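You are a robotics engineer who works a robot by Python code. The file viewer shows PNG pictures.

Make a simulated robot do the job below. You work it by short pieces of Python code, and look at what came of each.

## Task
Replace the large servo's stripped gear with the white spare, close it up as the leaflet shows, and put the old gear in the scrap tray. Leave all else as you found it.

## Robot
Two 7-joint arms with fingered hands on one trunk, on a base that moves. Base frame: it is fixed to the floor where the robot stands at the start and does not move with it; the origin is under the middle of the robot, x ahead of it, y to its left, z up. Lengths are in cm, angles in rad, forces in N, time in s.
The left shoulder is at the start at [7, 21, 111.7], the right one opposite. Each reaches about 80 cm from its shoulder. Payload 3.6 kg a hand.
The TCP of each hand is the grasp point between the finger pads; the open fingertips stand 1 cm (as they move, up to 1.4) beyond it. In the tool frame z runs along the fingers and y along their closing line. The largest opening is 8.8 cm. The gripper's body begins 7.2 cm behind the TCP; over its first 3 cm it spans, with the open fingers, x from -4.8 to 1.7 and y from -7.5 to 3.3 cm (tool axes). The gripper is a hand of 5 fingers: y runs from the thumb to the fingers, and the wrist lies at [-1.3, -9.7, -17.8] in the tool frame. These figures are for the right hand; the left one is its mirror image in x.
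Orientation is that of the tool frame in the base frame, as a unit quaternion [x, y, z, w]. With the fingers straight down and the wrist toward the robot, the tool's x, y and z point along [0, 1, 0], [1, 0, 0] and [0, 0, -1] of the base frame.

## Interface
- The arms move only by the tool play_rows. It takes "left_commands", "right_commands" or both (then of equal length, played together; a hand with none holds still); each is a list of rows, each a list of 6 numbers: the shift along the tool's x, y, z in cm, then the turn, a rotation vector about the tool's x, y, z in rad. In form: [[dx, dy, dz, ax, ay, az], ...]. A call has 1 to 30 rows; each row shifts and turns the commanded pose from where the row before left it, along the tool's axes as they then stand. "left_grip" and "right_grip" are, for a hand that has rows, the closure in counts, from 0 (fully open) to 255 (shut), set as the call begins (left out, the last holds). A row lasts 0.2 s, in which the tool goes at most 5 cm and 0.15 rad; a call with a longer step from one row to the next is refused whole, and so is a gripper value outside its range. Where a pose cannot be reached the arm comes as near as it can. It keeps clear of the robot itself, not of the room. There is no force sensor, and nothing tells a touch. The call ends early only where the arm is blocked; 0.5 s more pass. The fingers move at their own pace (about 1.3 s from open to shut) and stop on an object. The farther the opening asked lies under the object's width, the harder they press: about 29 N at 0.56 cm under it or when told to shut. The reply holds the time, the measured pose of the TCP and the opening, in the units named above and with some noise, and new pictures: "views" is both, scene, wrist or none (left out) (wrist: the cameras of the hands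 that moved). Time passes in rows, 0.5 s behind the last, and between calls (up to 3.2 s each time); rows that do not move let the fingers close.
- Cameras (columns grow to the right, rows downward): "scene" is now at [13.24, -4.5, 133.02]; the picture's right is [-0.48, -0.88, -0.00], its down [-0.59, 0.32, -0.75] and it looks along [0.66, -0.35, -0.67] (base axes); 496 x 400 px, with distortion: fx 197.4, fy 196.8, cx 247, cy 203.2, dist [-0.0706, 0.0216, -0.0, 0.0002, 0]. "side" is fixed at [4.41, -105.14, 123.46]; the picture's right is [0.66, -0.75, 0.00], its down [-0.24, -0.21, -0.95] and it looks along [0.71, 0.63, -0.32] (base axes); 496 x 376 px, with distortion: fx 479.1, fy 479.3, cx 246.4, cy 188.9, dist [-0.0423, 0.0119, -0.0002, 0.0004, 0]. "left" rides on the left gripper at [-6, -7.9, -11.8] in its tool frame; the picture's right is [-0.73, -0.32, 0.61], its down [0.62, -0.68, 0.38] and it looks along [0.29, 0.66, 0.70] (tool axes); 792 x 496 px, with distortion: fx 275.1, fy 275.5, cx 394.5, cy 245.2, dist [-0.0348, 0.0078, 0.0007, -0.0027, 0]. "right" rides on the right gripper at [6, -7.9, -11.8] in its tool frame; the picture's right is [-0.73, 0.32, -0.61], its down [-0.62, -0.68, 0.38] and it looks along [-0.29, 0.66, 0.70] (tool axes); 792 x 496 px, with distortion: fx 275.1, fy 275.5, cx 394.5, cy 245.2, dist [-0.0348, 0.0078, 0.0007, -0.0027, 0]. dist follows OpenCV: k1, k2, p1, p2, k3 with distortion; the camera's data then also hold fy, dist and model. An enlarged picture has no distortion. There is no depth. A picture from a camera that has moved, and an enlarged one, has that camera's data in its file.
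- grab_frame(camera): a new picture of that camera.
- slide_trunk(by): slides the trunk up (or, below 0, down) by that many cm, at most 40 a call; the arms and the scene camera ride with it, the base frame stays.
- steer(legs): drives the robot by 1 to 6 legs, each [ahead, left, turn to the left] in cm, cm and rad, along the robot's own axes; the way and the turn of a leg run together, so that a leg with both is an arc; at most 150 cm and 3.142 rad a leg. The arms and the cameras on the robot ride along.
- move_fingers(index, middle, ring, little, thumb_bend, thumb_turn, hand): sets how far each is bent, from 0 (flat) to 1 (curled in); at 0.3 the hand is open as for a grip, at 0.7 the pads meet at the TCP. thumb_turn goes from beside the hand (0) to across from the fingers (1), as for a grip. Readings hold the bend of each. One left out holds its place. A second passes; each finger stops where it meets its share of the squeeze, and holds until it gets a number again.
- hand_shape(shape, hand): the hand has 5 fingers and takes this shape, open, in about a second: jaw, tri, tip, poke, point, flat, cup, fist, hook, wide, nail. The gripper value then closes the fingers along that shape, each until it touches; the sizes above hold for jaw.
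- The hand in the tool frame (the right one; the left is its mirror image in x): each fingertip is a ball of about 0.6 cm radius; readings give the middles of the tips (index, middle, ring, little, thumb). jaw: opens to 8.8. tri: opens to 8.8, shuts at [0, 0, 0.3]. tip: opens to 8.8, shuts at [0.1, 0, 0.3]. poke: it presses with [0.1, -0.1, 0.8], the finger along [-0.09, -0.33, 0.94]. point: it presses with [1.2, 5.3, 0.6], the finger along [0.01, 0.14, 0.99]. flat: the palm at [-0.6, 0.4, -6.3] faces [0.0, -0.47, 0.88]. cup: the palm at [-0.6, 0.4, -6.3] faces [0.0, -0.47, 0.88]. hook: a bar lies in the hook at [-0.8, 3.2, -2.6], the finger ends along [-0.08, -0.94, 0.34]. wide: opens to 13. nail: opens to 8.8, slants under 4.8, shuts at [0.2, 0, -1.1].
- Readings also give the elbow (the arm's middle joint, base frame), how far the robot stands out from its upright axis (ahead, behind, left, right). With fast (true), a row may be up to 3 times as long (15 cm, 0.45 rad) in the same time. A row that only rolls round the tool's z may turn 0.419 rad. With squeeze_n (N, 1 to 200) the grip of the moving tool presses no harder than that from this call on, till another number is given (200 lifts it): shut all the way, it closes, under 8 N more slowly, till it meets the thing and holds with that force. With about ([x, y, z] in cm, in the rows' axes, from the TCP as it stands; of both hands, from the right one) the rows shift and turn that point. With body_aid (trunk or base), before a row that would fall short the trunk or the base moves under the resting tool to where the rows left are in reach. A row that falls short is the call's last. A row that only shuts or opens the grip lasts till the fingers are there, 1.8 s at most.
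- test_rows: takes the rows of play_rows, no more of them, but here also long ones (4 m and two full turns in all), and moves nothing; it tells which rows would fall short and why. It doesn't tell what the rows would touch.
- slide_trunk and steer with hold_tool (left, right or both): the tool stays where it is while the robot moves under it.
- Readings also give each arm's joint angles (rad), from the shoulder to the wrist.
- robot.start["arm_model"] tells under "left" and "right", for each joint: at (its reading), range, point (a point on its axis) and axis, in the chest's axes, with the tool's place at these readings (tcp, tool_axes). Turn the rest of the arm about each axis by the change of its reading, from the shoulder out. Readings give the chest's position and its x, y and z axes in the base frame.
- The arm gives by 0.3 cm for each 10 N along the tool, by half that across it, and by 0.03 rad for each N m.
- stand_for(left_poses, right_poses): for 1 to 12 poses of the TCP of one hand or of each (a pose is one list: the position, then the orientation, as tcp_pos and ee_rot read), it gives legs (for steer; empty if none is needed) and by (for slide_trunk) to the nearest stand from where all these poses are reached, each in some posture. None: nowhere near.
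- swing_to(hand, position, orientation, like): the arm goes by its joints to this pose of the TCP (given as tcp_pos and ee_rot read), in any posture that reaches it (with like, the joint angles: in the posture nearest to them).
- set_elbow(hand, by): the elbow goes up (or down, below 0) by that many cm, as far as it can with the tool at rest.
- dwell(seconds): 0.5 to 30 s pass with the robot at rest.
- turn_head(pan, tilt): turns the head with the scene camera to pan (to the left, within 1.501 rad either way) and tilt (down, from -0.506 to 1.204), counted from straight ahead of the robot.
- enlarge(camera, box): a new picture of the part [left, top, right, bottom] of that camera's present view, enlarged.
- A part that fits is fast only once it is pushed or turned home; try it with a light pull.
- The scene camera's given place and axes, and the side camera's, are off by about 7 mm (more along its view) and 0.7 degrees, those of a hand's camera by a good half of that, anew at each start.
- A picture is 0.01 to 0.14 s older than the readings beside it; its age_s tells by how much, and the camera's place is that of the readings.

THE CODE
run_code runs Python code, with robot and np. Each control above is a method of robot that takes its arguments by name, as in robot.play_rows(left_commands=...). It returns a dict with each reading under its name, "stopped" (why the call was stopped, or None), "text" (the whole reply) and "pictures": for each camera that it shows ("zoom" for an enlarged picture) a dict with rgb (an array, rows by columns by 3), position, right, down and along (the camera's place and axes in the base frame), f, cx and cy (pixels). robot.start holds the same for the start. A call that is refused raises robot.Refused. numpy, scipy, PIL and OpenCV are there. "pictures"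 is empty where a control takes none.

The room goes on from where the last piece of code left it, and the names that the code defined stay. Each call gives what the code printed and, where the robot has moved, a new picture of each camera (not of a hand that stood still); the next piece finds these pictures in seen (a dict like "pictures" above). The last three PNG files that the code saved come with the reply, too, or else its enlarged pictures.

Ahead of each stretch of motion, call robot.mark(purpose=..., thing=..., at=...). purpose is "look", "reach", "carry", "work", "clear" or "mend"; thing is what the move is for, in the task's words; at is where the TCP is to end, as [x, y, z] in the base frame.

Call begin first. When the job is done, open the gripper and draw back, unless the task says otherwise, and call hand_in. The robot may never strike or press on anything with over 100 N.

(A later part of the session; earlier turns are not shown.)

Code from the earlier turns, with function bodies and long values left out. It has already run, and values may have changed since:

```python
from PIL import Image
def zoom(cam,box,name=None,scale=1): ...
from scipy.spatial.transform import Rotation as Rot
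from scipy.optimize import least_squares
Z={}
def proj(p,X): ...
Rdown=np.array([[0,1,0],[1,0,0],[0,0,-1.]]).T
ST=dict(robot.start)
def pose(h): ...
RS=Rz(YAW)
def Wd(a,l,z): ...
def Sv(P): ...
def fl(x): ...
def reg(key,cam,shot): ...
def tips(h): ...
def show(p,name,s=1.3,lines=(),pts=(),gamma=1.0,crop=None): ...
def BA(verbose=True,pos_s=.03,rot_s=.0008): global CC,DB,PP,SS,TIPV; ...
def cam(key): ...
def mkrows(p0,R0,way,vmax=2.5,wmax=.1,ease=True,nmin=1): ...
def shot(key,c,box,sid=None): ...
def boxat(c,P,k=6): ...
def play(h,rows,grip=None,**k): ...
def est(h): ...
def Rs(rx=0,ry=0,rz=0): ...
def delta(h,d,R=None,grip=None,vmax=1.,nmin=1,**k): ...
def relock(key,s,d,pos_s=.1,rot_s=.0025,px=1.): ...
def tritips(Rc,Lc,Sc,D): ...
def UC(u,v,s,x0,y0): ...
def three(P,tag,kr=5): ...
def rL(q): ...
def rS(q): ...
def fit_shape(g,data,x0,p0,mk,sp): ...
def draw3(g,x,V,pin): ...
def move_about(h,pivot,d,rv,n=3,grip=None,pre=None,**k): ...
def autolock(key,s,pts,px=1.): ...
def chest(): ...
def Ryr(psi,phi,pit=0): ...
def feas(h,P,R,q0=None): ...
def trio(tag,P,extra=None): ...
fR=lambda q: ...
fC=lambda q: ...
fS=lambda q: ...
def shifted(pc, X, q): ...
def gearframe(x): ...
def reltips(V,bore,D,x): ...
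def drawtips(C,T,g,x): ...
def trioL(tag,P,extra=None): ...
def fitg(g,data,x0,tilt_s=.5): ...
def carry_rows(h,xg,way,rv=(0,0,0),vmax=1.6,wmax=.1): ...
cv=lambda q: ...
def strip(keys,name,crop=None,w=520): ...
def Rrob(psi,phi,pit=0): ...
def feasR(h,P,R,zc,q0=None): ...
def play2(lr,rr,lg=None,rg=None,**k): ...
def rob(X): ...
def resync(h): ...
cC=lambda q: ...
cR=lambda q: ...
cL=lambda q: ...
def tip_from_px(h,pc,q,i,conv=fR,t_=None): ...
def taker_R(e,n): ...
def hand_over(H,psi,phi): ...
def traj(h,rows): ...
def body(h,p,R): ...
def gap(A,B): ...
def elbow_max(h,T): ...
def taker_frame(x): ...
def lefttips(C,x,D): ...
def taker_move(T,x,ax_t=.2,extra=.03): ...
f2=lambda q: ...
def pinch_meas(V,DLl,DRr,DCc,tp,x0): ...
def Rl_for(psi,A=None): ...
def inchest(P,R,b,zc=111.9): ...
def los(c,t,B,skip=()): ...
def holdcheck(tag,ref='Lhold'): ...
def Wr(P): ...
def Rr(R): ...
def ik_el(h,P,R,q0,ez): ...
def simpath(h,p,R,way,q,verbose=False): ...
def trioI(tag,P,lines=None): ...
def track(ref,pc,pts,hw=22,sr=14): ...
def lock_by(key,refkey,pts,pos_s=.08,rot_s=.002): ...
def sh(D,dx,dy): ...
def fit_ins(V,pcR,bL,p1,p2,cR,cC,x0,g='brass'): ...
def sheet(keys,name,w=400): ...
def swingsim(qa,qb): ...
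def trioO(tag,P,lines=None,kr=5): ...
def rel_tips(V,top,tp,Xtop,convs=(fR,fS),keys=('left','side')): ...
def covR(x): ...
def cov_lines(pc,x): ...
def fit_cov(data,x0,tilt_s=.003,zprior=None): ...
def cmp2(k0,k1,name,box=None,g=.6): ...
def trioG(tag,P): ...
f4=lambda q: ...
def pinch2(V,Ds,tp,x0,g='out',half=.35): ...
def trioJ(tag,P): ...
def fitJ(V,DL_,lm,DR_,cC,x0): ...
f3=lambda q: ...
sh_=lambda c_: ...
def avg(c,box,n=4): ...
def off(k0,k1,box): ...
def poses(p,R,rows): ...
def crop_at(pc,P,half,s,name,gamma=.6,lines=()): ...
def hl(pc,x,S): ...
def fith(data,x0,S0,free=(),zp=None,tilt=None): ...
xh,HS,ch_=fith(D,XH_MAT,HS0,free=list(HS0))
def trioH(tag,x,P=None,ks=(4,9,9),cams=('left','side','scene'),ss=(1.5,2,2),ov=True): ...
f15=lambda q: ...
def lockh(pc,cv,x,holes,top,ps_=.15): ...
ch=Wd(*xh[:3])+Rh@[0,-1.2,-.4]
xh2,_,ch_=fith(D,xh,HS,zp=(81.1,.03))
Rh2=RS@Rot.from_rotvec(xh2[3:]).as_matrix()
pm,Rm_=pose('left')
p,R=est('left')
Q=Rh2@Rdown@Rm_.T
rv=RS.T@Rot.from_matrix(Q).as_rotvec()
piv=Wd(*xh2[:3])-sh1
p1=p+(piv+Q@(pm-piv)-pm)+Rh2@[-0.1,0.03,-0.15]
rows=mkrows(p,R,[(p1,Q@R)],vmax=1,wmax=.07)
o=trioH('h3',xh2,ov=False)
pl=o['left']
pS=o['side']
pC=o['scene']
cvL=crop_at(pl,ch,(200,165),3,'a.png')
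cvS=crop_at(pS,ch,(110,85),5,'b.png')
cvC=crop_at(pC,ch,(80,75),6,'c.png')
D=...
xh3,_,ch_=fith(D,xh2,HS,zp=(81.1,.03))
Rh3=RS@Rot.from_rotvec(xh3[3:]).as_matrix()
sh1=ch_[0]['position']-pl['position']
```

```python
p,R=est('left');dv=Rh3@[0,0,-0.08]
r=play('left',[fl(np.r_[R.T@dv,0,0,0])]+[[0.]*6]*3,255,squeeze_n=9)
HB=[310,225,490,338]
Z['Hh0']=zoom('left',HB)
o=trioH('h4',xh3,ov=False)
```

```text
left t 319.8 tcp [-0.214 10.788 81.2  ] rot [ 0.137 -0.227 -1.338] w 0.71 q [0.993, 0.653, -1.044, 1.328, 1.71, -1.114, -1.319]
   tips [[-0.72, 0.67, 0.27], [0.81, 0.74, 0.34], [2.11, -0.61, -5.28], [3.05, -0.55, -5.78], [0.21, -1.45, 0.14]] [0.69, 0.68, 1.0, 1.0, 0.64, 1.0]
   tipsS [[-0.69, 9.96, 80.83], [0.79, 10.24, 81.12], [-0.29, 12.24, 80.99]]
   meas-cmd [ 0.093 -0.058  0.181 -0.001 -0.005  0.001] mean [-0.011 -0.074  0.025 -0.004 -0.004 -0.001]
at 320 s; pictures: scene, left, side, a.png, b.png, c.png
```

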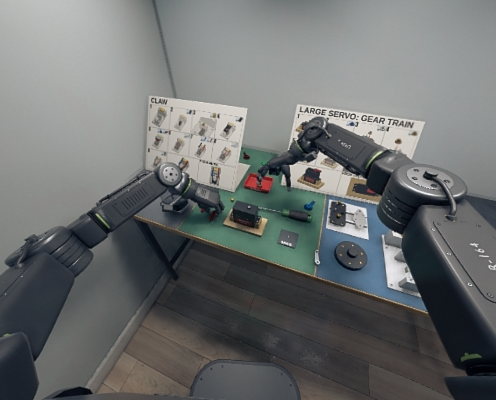

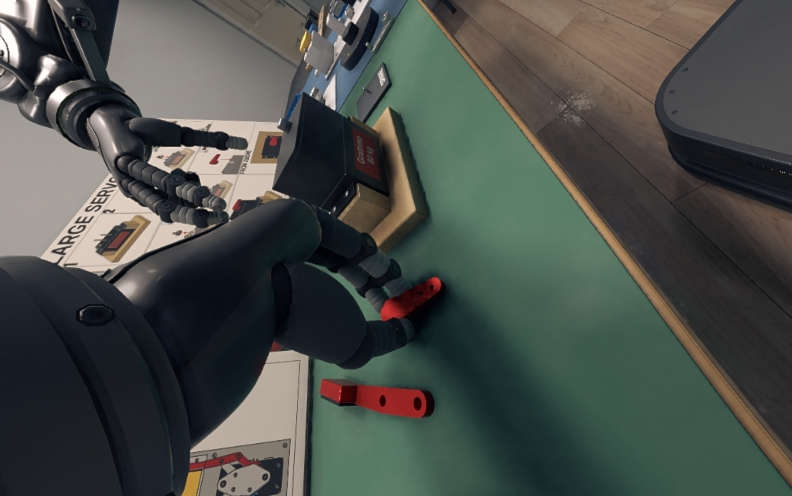

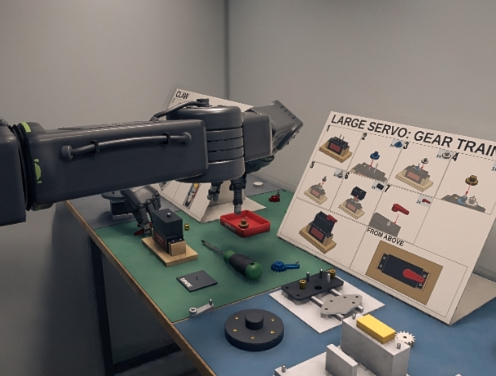

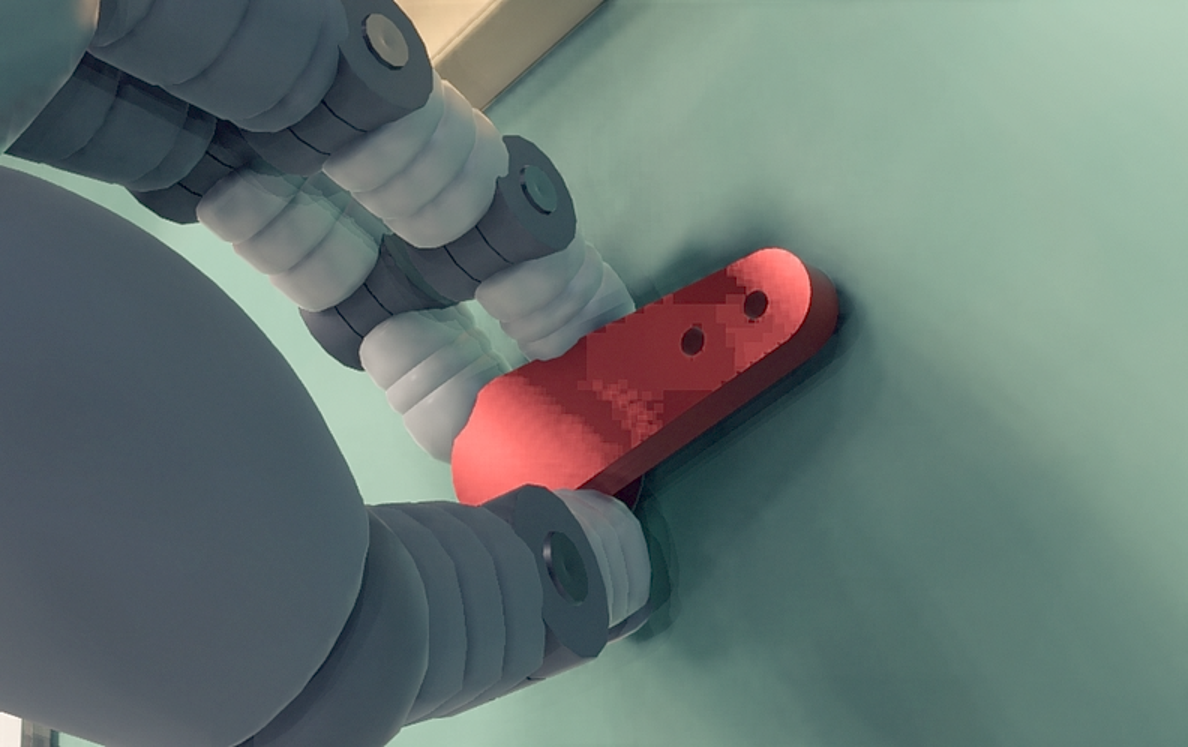

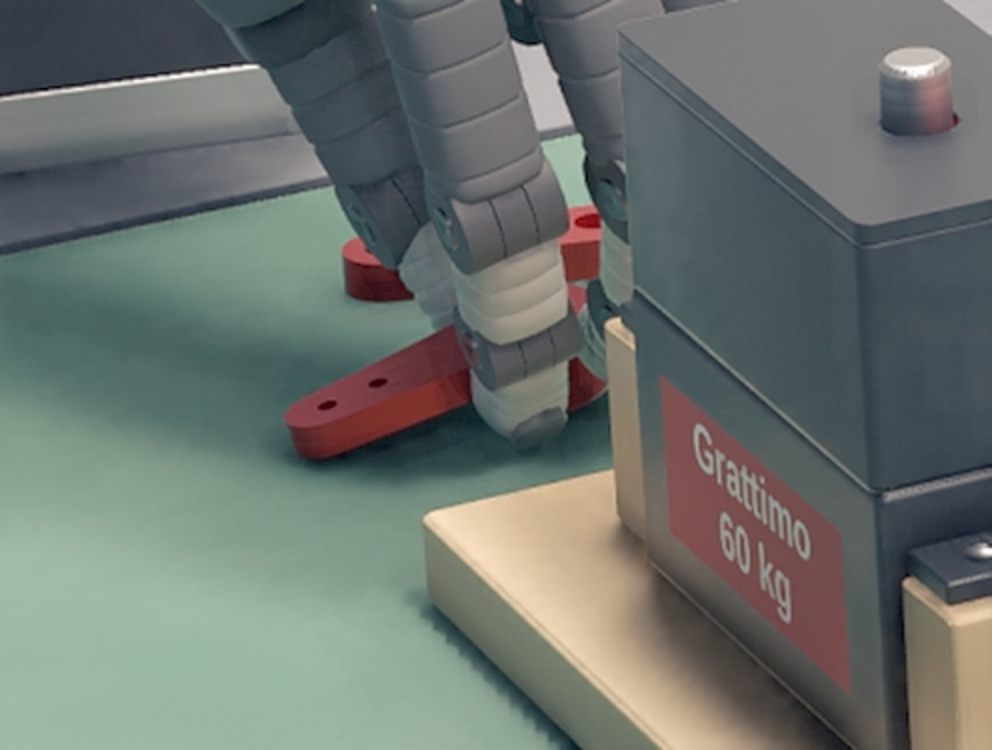

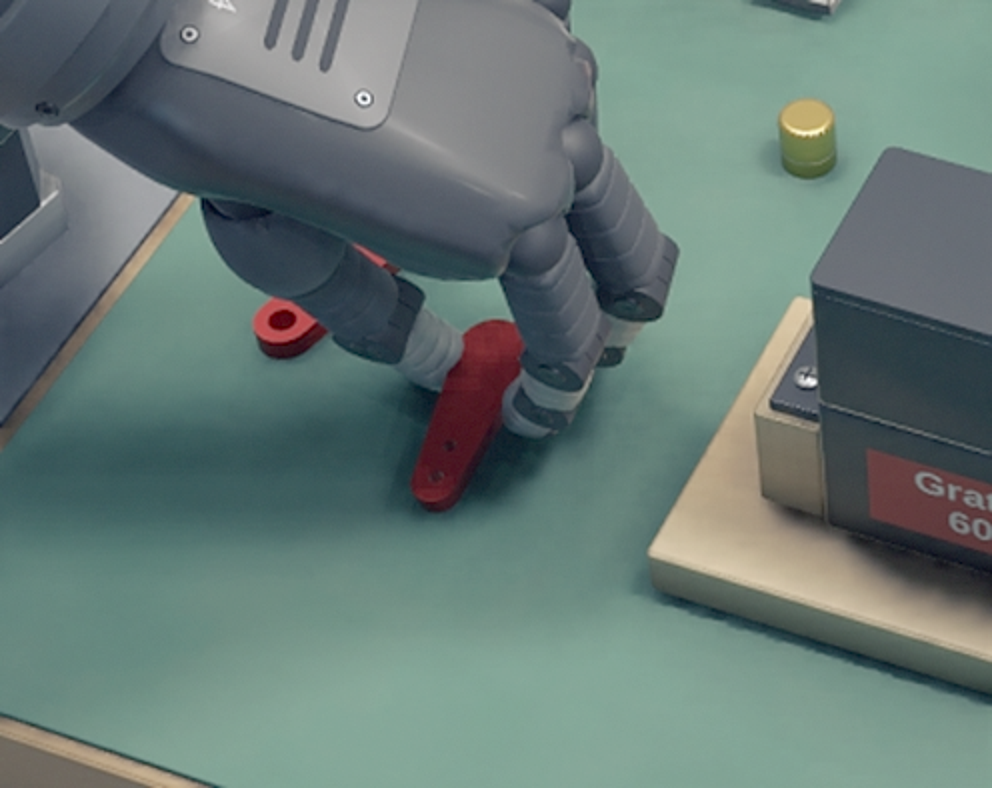

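```python
robot.mark(purpose='carry',thing='horn',at=fl(Wd(-0.1,-1.65,89.3)))
r=delta('left',(0,0,3.0),vmax=.9)
Z['Hh1']=zoom('left',HB);cmp2('Hh0','Hh1','d.png')
xg=np.r_[xh3[:3]+[0,.2,3],xh3[3:]]
o=trioH('h5',xg,ov=False)
pl=o['left'];pS=o['side'];pC=o['scene'];ch=Wd(*xg[:3])+Rh3@[0,-1.2,-.4]
cvL=crop_at(pl,ch,(200,165),3,'a.png');cvS=crop_at(pS,ch,(120,85),5,'b.png');cvC=crop_at(pC,ch,(80,75),6,'c.png')
print(off('Hh0','Hh1',(400,190,640,300)))
```

```text
left t 321.3 tcp [-0.27  10.763 83.88 ] rot [ 0.133 -0.229 -1.34 ] w 0.69 q [1.028, 0.672, -1.026, 1.379, 1.714, -1.15, -1.264]
   tips [[-0.62, 0.8, 0.35], [0.65, 0.73, 0.31], [2.05, -0.43, -5.5], [3.11, -0.35, -5.96], [0.12, -1.4, 0.28]] [0.68, 0.68, 1.0, 1.0, 0.64, 1.0]
   tipsS [[-0.6, 9.83, 83.47], [0.57, 10.19, 83.79], [-0.38, 12.14, 83.51]]
   meas-cmd [ 0.025 -0.072 -0.139 -0.005 -0.004 -0.002] mean [-0.005 -0.073  0.009 -0.004 -0.004 -0.001]
(np.int64(6), np.float64(-2.66), 0.61)
at 321 s; pictures: scene, left, side, a.png, b.png, c.png
```

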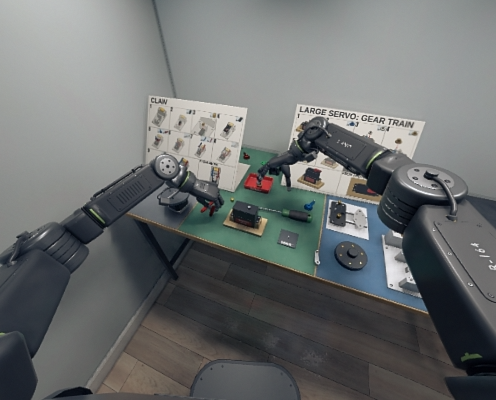

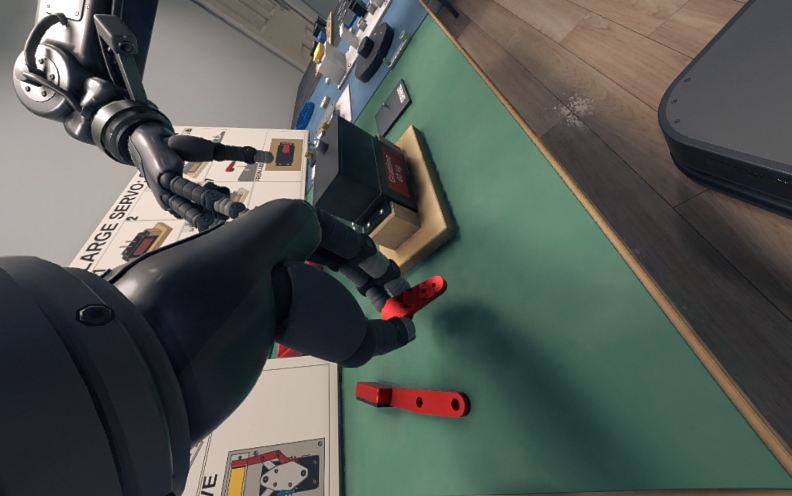

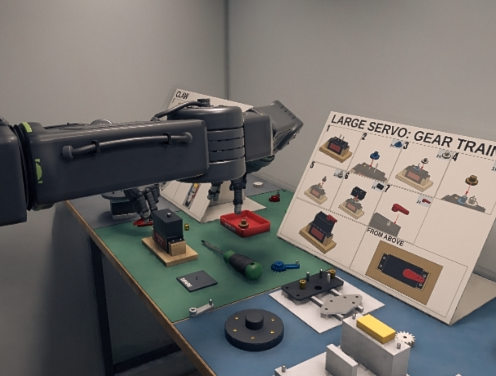

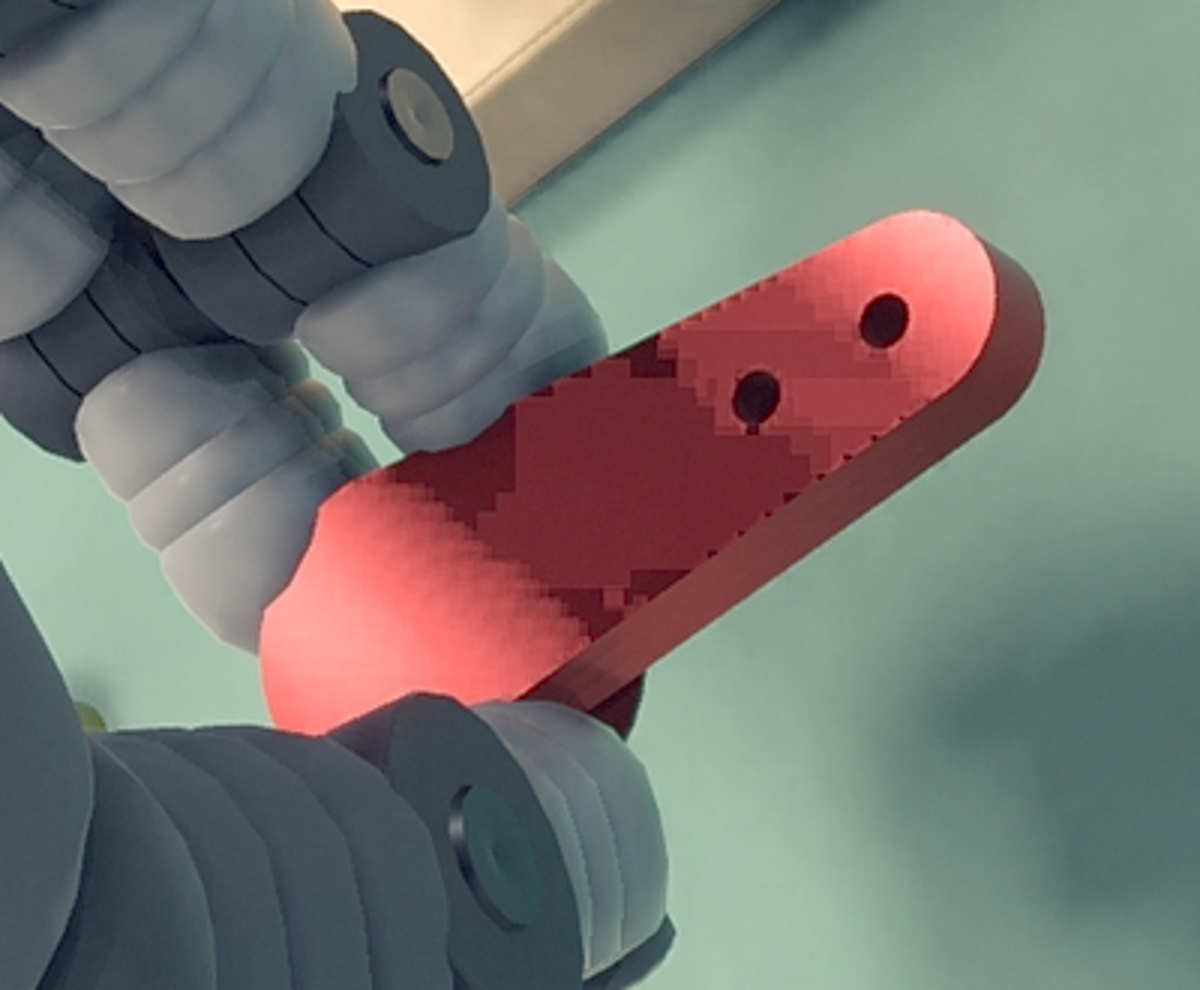

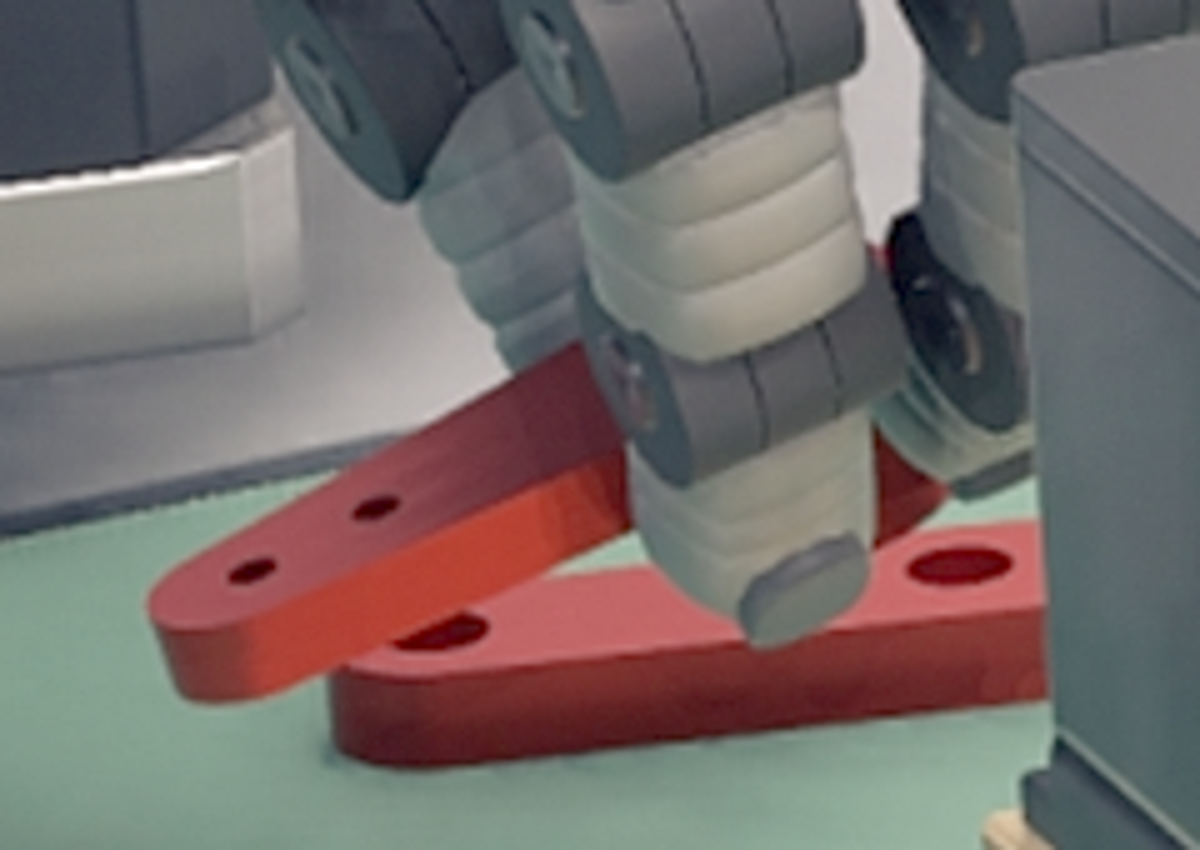

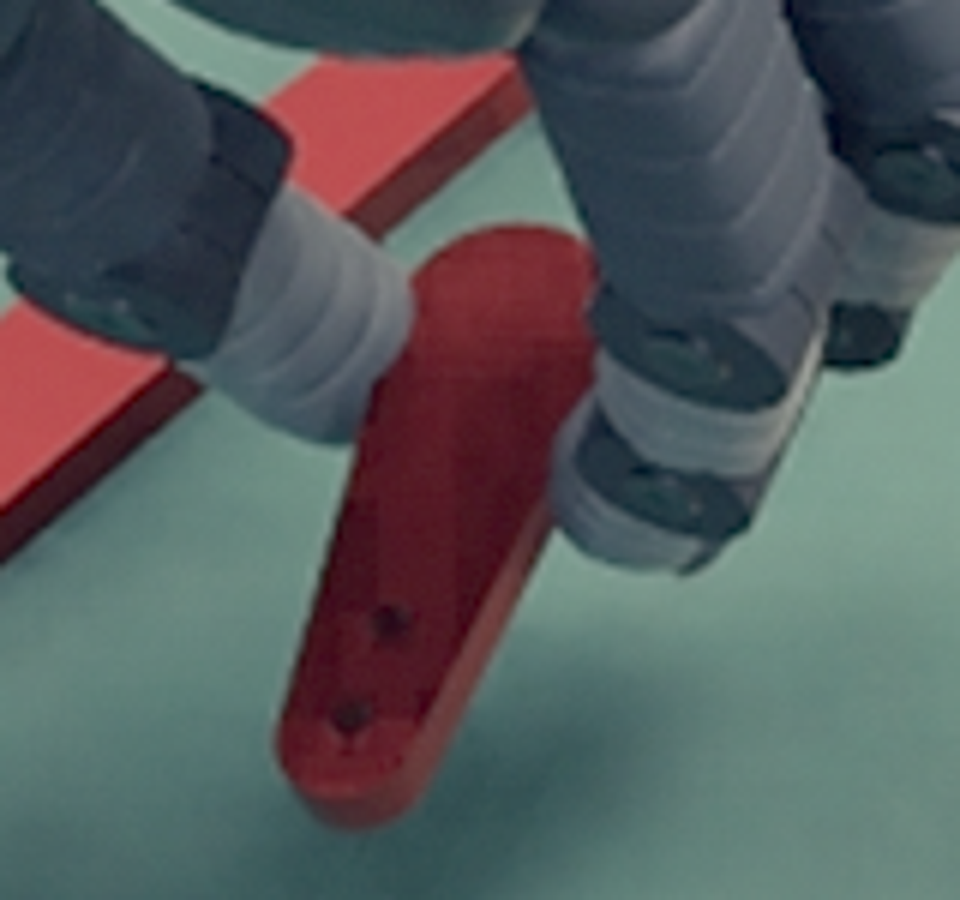

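```python
D=[(pl,cvL,dict(holes=[(757,397),(884,320)],top=[(259,650),(270,715),(380,468),(600,360),(780,272),(880,219),(925,210),(972,232),(997,295),(970,368),(930,404),(750,530),(540,682)],low=[(1045,325),(1020,400),(975,436),(800,557),(600,703)],hub=[(644,690),(632,730)]),{},.15,.7),
   (pS,cvS,dict(holes=[(376,507),(251,571)],top=[(148,608),(172,573),(340,473),(500,384),(575,345),(185,630),(245,620),(430,535),(615,450)],low=[(205,702),(275,692),(450,612),(620,532)],hub=[(890,543),(935,513)]),{},.04,.6),
   (pC,cvC,dict(holes=[(388,620),(350,716)],top=[(520,224),(450,243),(580,240),(345,490),(300,660),(277,750),(305,790),(375,788),(420,735),(520,535)],low=[(355,830),(415,797),(520,595)]),{},.2,.8)]
xh5,_,ch_=fith(D,xg,HS)
Rh5=RS@Rot.from_rotvec(xh5[3:]).as_matrix();pm,Rm_=pose('left');sh1=ch_[0]['position']-pl['position']
HR=Rm_.T@Rh5;Hp=Rm_.T@(Wd(*xh5[:3])-pm-sh1)
print('in tool',Hp,np.degrees(Rot.from_matrix(HR@Rdown).as_rotvec()))
print(((np.array(tips('left'))+sh1-Wd(*xh5[:3]))@Rh5).round(2))
Rt=RS@HR.T;Pt=Wd(-0.046,-1.43,90.3)-Rt@Hp
print('target',Sv(Pt),'vs Ryr(0,0)',np.degrees(Rot.from_matrix(RS.T@Rt@Ryr(0,0).T@RS).as_rotvec()))
p,R=est('left')
def hway(lst):
    o_=[]
    for (a,l,z),f_ in lst:
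        Rw=Rot.from_rotvec(Rot.from_matrix(Rt@Rm_.T).as_rotvec()*f_).as_matrix()@Rm_
        o_.append((Wd(a,l,z)-Rw@Hp+(p-pm),Rw@Rm_.T@R))
    return o_
way=hway([((-0.5,10.2,88),.2),((-0.5,7.0,91),.5),((-0.1,0,91.3),.95),((-0.046,-1.43,90.6),1)])
rows=mkrows(p,R,way,vmax=1.8,wmax=.09);print(len(rows),robot.test_rows(left_commands=rows)['text'])
TL=poses(p,R,rows);gR=body('right',*pose('right'))
print([round(float(gap(body('left',*t),gR)),1) for t in TL])
print([Sv(t[0]).round(1).tolist() for t in TL])
q,mm,ee=simpath('left',p,R,way,np.array(ST['left_joint angles']),True)
```

```text
horn top [-0.244 11.041 83.754] zyx deg [-84.3  -1.9  13. ] up [-0.226  0.01   0.974] rms 0.66 sd [0.059 0.13  0.07  0.007 0.008 0.003] 
 shape {'r': np.float64(0.752), 'rt': np.float64(0.446), 'L': np.float64(3.016), 'h1': np.float64(2.21), 'h2': np.float64(2.906), 't': np.float64(0.442), 'H': np.float64(1.086), 'rh': np.float64(0.73)} cam shifts [[-0.09, 0.01, -0.2], [0.0, 0.0, 0.0], [0.06, -0.04, 0.12]]
in tool [ 0.19  -0.233 -0.05 ] [ 1.589 -0.574  7.013]
[[ 1.14 -0.67 -0.38]
 [ 0.91  0.58 -0.33]
 [-0.57  1.76  5.46]
 [-0.63  2.82  5.93]
 [-1.14 -0.21 -0.36]]
target [ 0.21  -1.589 90.255] vs Ryr(0,0) [ 0.574 -1.589  7.013]
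22 every row is in reach
left fingertips at the last pose, as now bent (base frame): [[61.2, -34.7, 90.2], [61.4, -33.3, 90.3], [60.2, -31.8, 96.1], [60.4, -30.8, 96.5], [59.1, -33.6, 90.3]]
[12.6, 12.5, 12.2, 11.9, 11.5, 11.0, 10.4, 9.8, 9.2, 8.7, 8.3, 7.7, 7.1, 6.6, 6.1, 5.7, 5.4, 5.1, 4.9, 4.7, 4.5, 4.4]
[[-0.3, 10.7, 84.5], [-0.4, 10.5, 85.1], [-0.4, 10.4, 85.8], [-0.5, 10.2, 86.6], [-0.5, 10.0, 87.5], [-0.6, 9.7, 88.3], [-0.5, 9.1, 88.8], [-0.5, 8.6, 89.4], [-0.5, 7.9, 89.9], [-0.5, 7.3, 90.5], [-0.4, 6.7, 91.1], [-0.4, 5.8, 91.1], [-0.3, 4.9, 91.2], [-0.2, 4.0, 91.2], [-0.2, 3.2, 91.3], [-0.1, 2.4, 91.3], [-0.0, 1.6, 91.3], [0.0, 0.9, 91.4], [0.1, 0.3, 91.4], [0.1, -0.3, 91.4], [0.2, -1.0, 91.0], [0.2, -1.6, 90.7]]
[58. 13. 86.] [ 1.04  0.69 -1.03  1.45  1.66 -1.11 -1.08] 0.0 [ 30.  39. 100.]
[57. 13. 87.] [ 1.06  0.72 -1.03  1.53  1.6  -1.07 -0.89] 0.0 [ 29.  40. 100.]
[57. 12. 88.] [ 1.07  0.74 -1.04  1.6   1.51 -1.04 -0.7 ] 0.0 [ 29.  40. 101.]
[57. 11. 89.] [ 1.08  0.74 -1.05  1.66  1.41 -1.02 -0.49] 0.0 [ 29.  40. 101.]
[57. 11. 90.] [ 1.09  0.73 -1.05  1.71  1.3  -1.03 -0.29] 0.0 [ 29.  40. 101.]
[57. 10. 91.] [ 1.1   0.72 -1.05  1.76  1.2  -1.06 -0.09] 0.0 [ 30.  40. 101.]
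[56.  9. 91.] [ 1.1   0.69 -1.06  1.8   1.09 -1.1   0.1 ] 0.0 [ 30.  39. 101.]
[56.  8. 91.] [ 1.1   0.66 -1.06  1.83  0.98 -1.16  0.28] 0.0 [ 31.  38. 101.]
[56.  7. 91.] [ 1.1   0.61 -1.07  1.85  0.88 -1.23  0.44] 0.0 [ 31.  37. 101.]
[55.  5. 91.] [ 1.11  0.56 -1.08  1.85  0.8  -1.32  0.59] 0.0 [ 32.  36. 100.]
[55.  4. 91.] [ 1.11  0.51 -1.09  1.85  0.73 -1.4   0.73] 0.0 [ 33.  34. 100.]
[55.  3. 91.] [ 1.23  0.49 -1.24  1.84  0.75 -1.41  0.95] 0.0 [ 34.  33. 103.]
[54.  1. 91.] [ 1.36  0.44 -1.42  1.81  0.78 -1.41  1.18] 0.0 [ 36.  32. 106.]
at 321 s; pictures: scene, side
```

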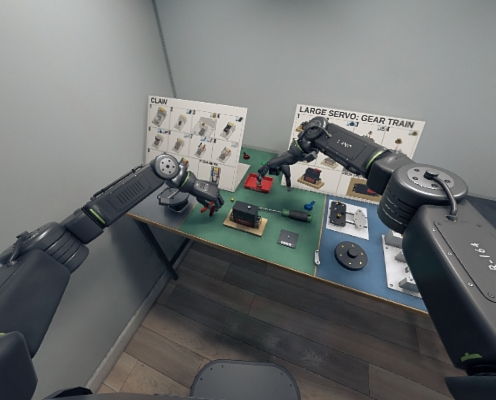

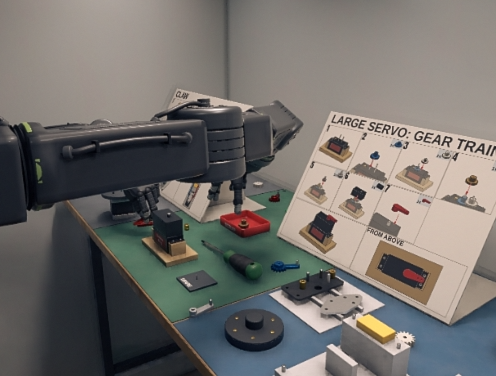

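```python
print(Sv(PP['hole1']),Sv(PP['hole2']))
r=play('left',rows)
Z['Hh2']=zoom('left',HB);cmp2('Hh1','Hh2','d.png')
xg=np.r_[-0.046,-1.43,90.6,0,0,0]
P=Wd(0,-2.2,89.3)
pl=shot('h6l','left',boxat('left',P,3));pR_=shot('h6r','right',boxat('right',P,4));Z['h6s']=avg('side',boxat('side',P,9));reg('h6s','side','S');pS=cam('h6s');pC=shot('h6c','scene',boxat('scene',P,9))
show(pl,'a.png',1.6,gamma=.6,lines=hl(pl,xg,HS)[0]);show(pR_,'b.png',1.6,gamma=.6,lines=hl(pR_,xg,HS)[0])
show(pS,'t1.png',1.7,gamma=.6,lines=hl(pS,xg,HS)[0]);show(pC,'t2.png',1.7,gamma=.6,lines=hl(pC,xg,HS)[0])
def side_by(*fs,name='c.png'):
    ims=[Image.open(f) for f in fs];W_=sum(i.width for i in ims);im=Image.new('RGB',(W_,max(i.height for i in ims)));x=0
    for i in ims: im.paste(i,(x,0));x+=i.width
    im.save(name)
side_by('t1.png','t2.png')
for n in 'ab': Image.open(n+'.png').copy().save(n+'.png')
```

```text
[-0.038 -3.653 89.216] [-0.036 -4.356 89.209]
left t 326.1 tcp [ 0.15  -1.566 90.46 ] rot [ 0.013 -0.023  0.122] w 0.75 q [1.358, 0.45, -1.421, 1.829, 0.775, -1.421, 1.185]
   tips [[-0.83, 0.85, 0.31], [0.77, 0.9, 0.25], [2.05, -0.43, -5.5], [3.11, -0.35, -5.96], [0.12, -1.29, 0.34]] [0.69, 0.69, 1.0, 1.0, 0.64, 1.0]
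   tipsS [[1.1, -2.28, 90.16], [0.95, -0.69, 90.24], [-1.14, -1.6, 90.09]]
   meas-cmd [-0.074 -0.023 -0.183 -0.002  0.    -0.001] mean [-0.012 -0.066 -0.013 -0.004 -0.004 -0.001]
at 326 s; pictures: scene, left, side, c.png, a.png, b.png
```

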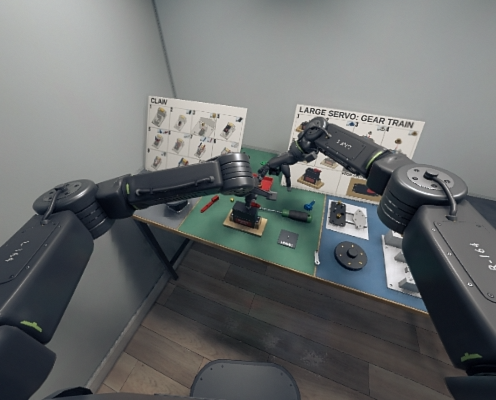

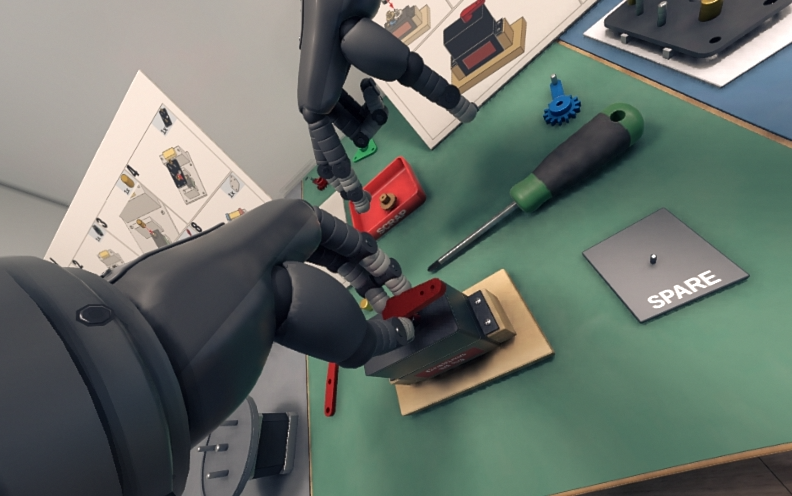

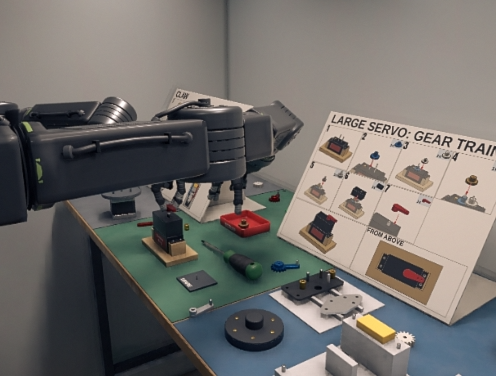

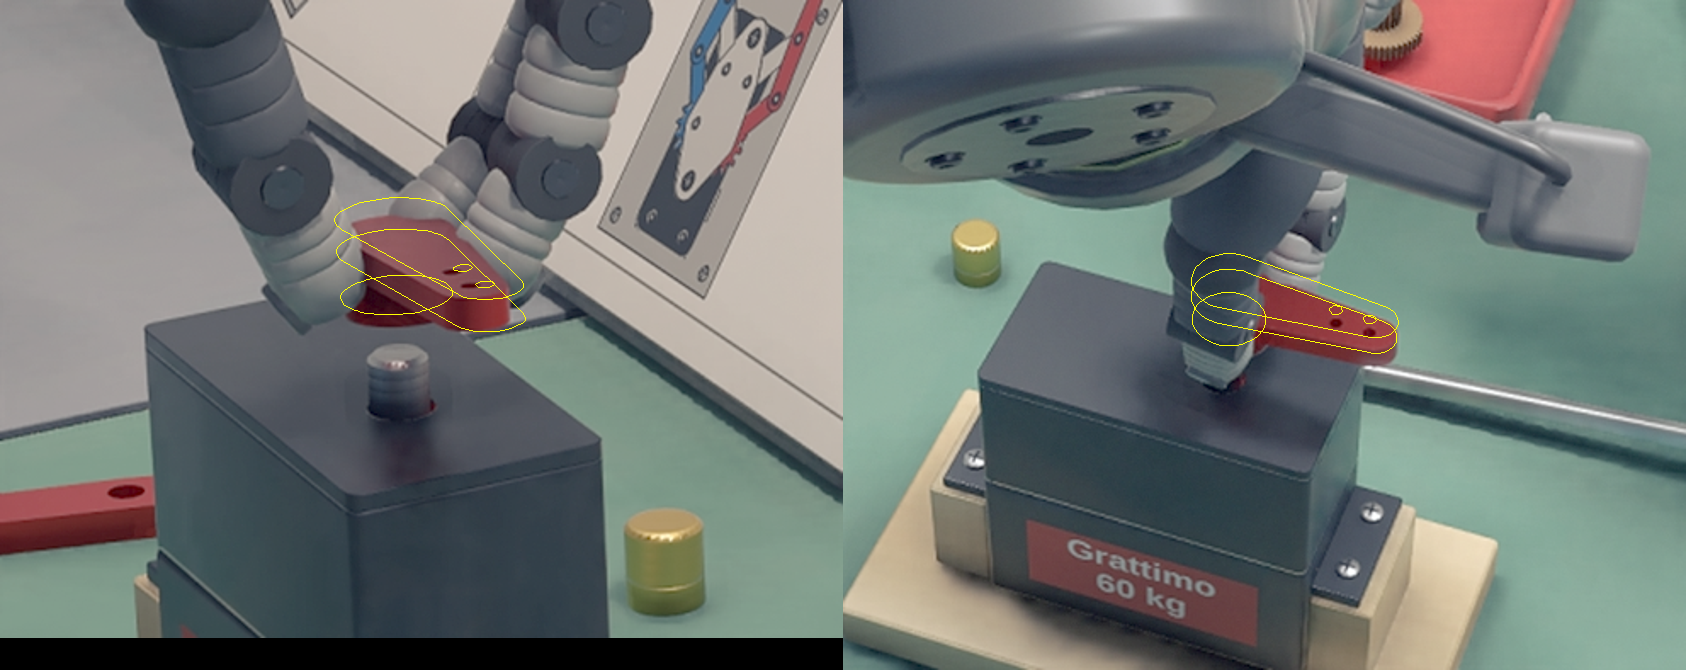

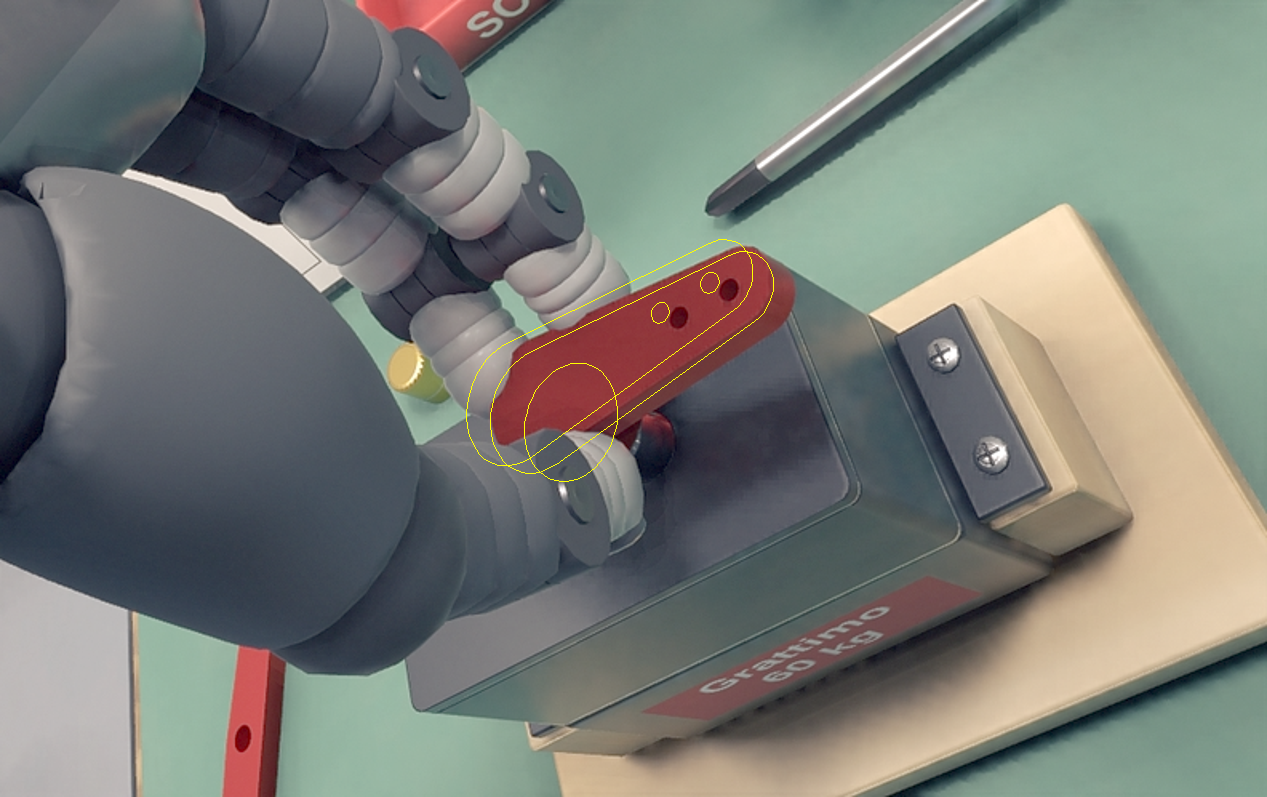

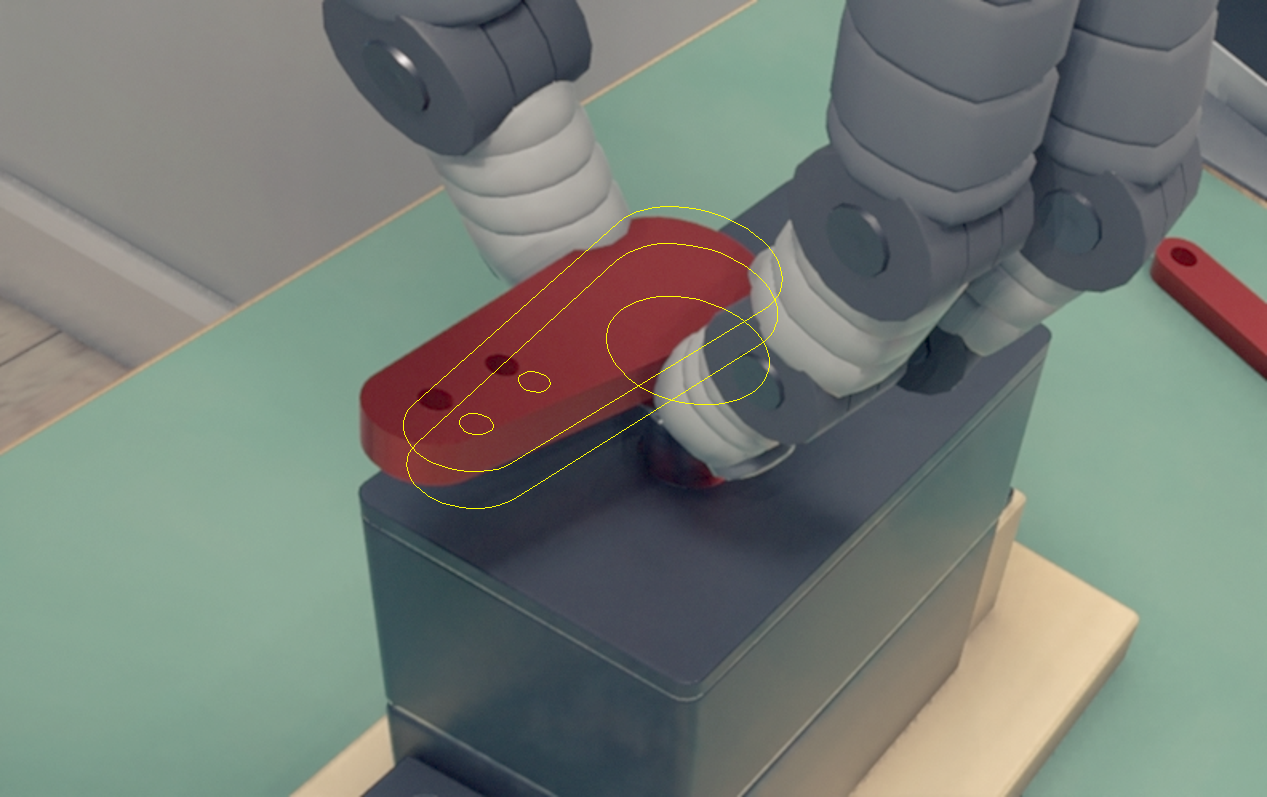

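```python
show(pl,'a.png',2,gamma=.55);show(pR_,'b.png',2,gamma=.55);cvS=crop_at(pS,Wd(0,-1.8,88.5),(150,115),5,'c.png',gamma=.55)
print(off('Hh1','Hh2',(400,190,640,300)))
```

```text
(np.int64(6), np.float64(1.68), 0.59)
at 326 s; pictures: a.png, b.png, c.png
```

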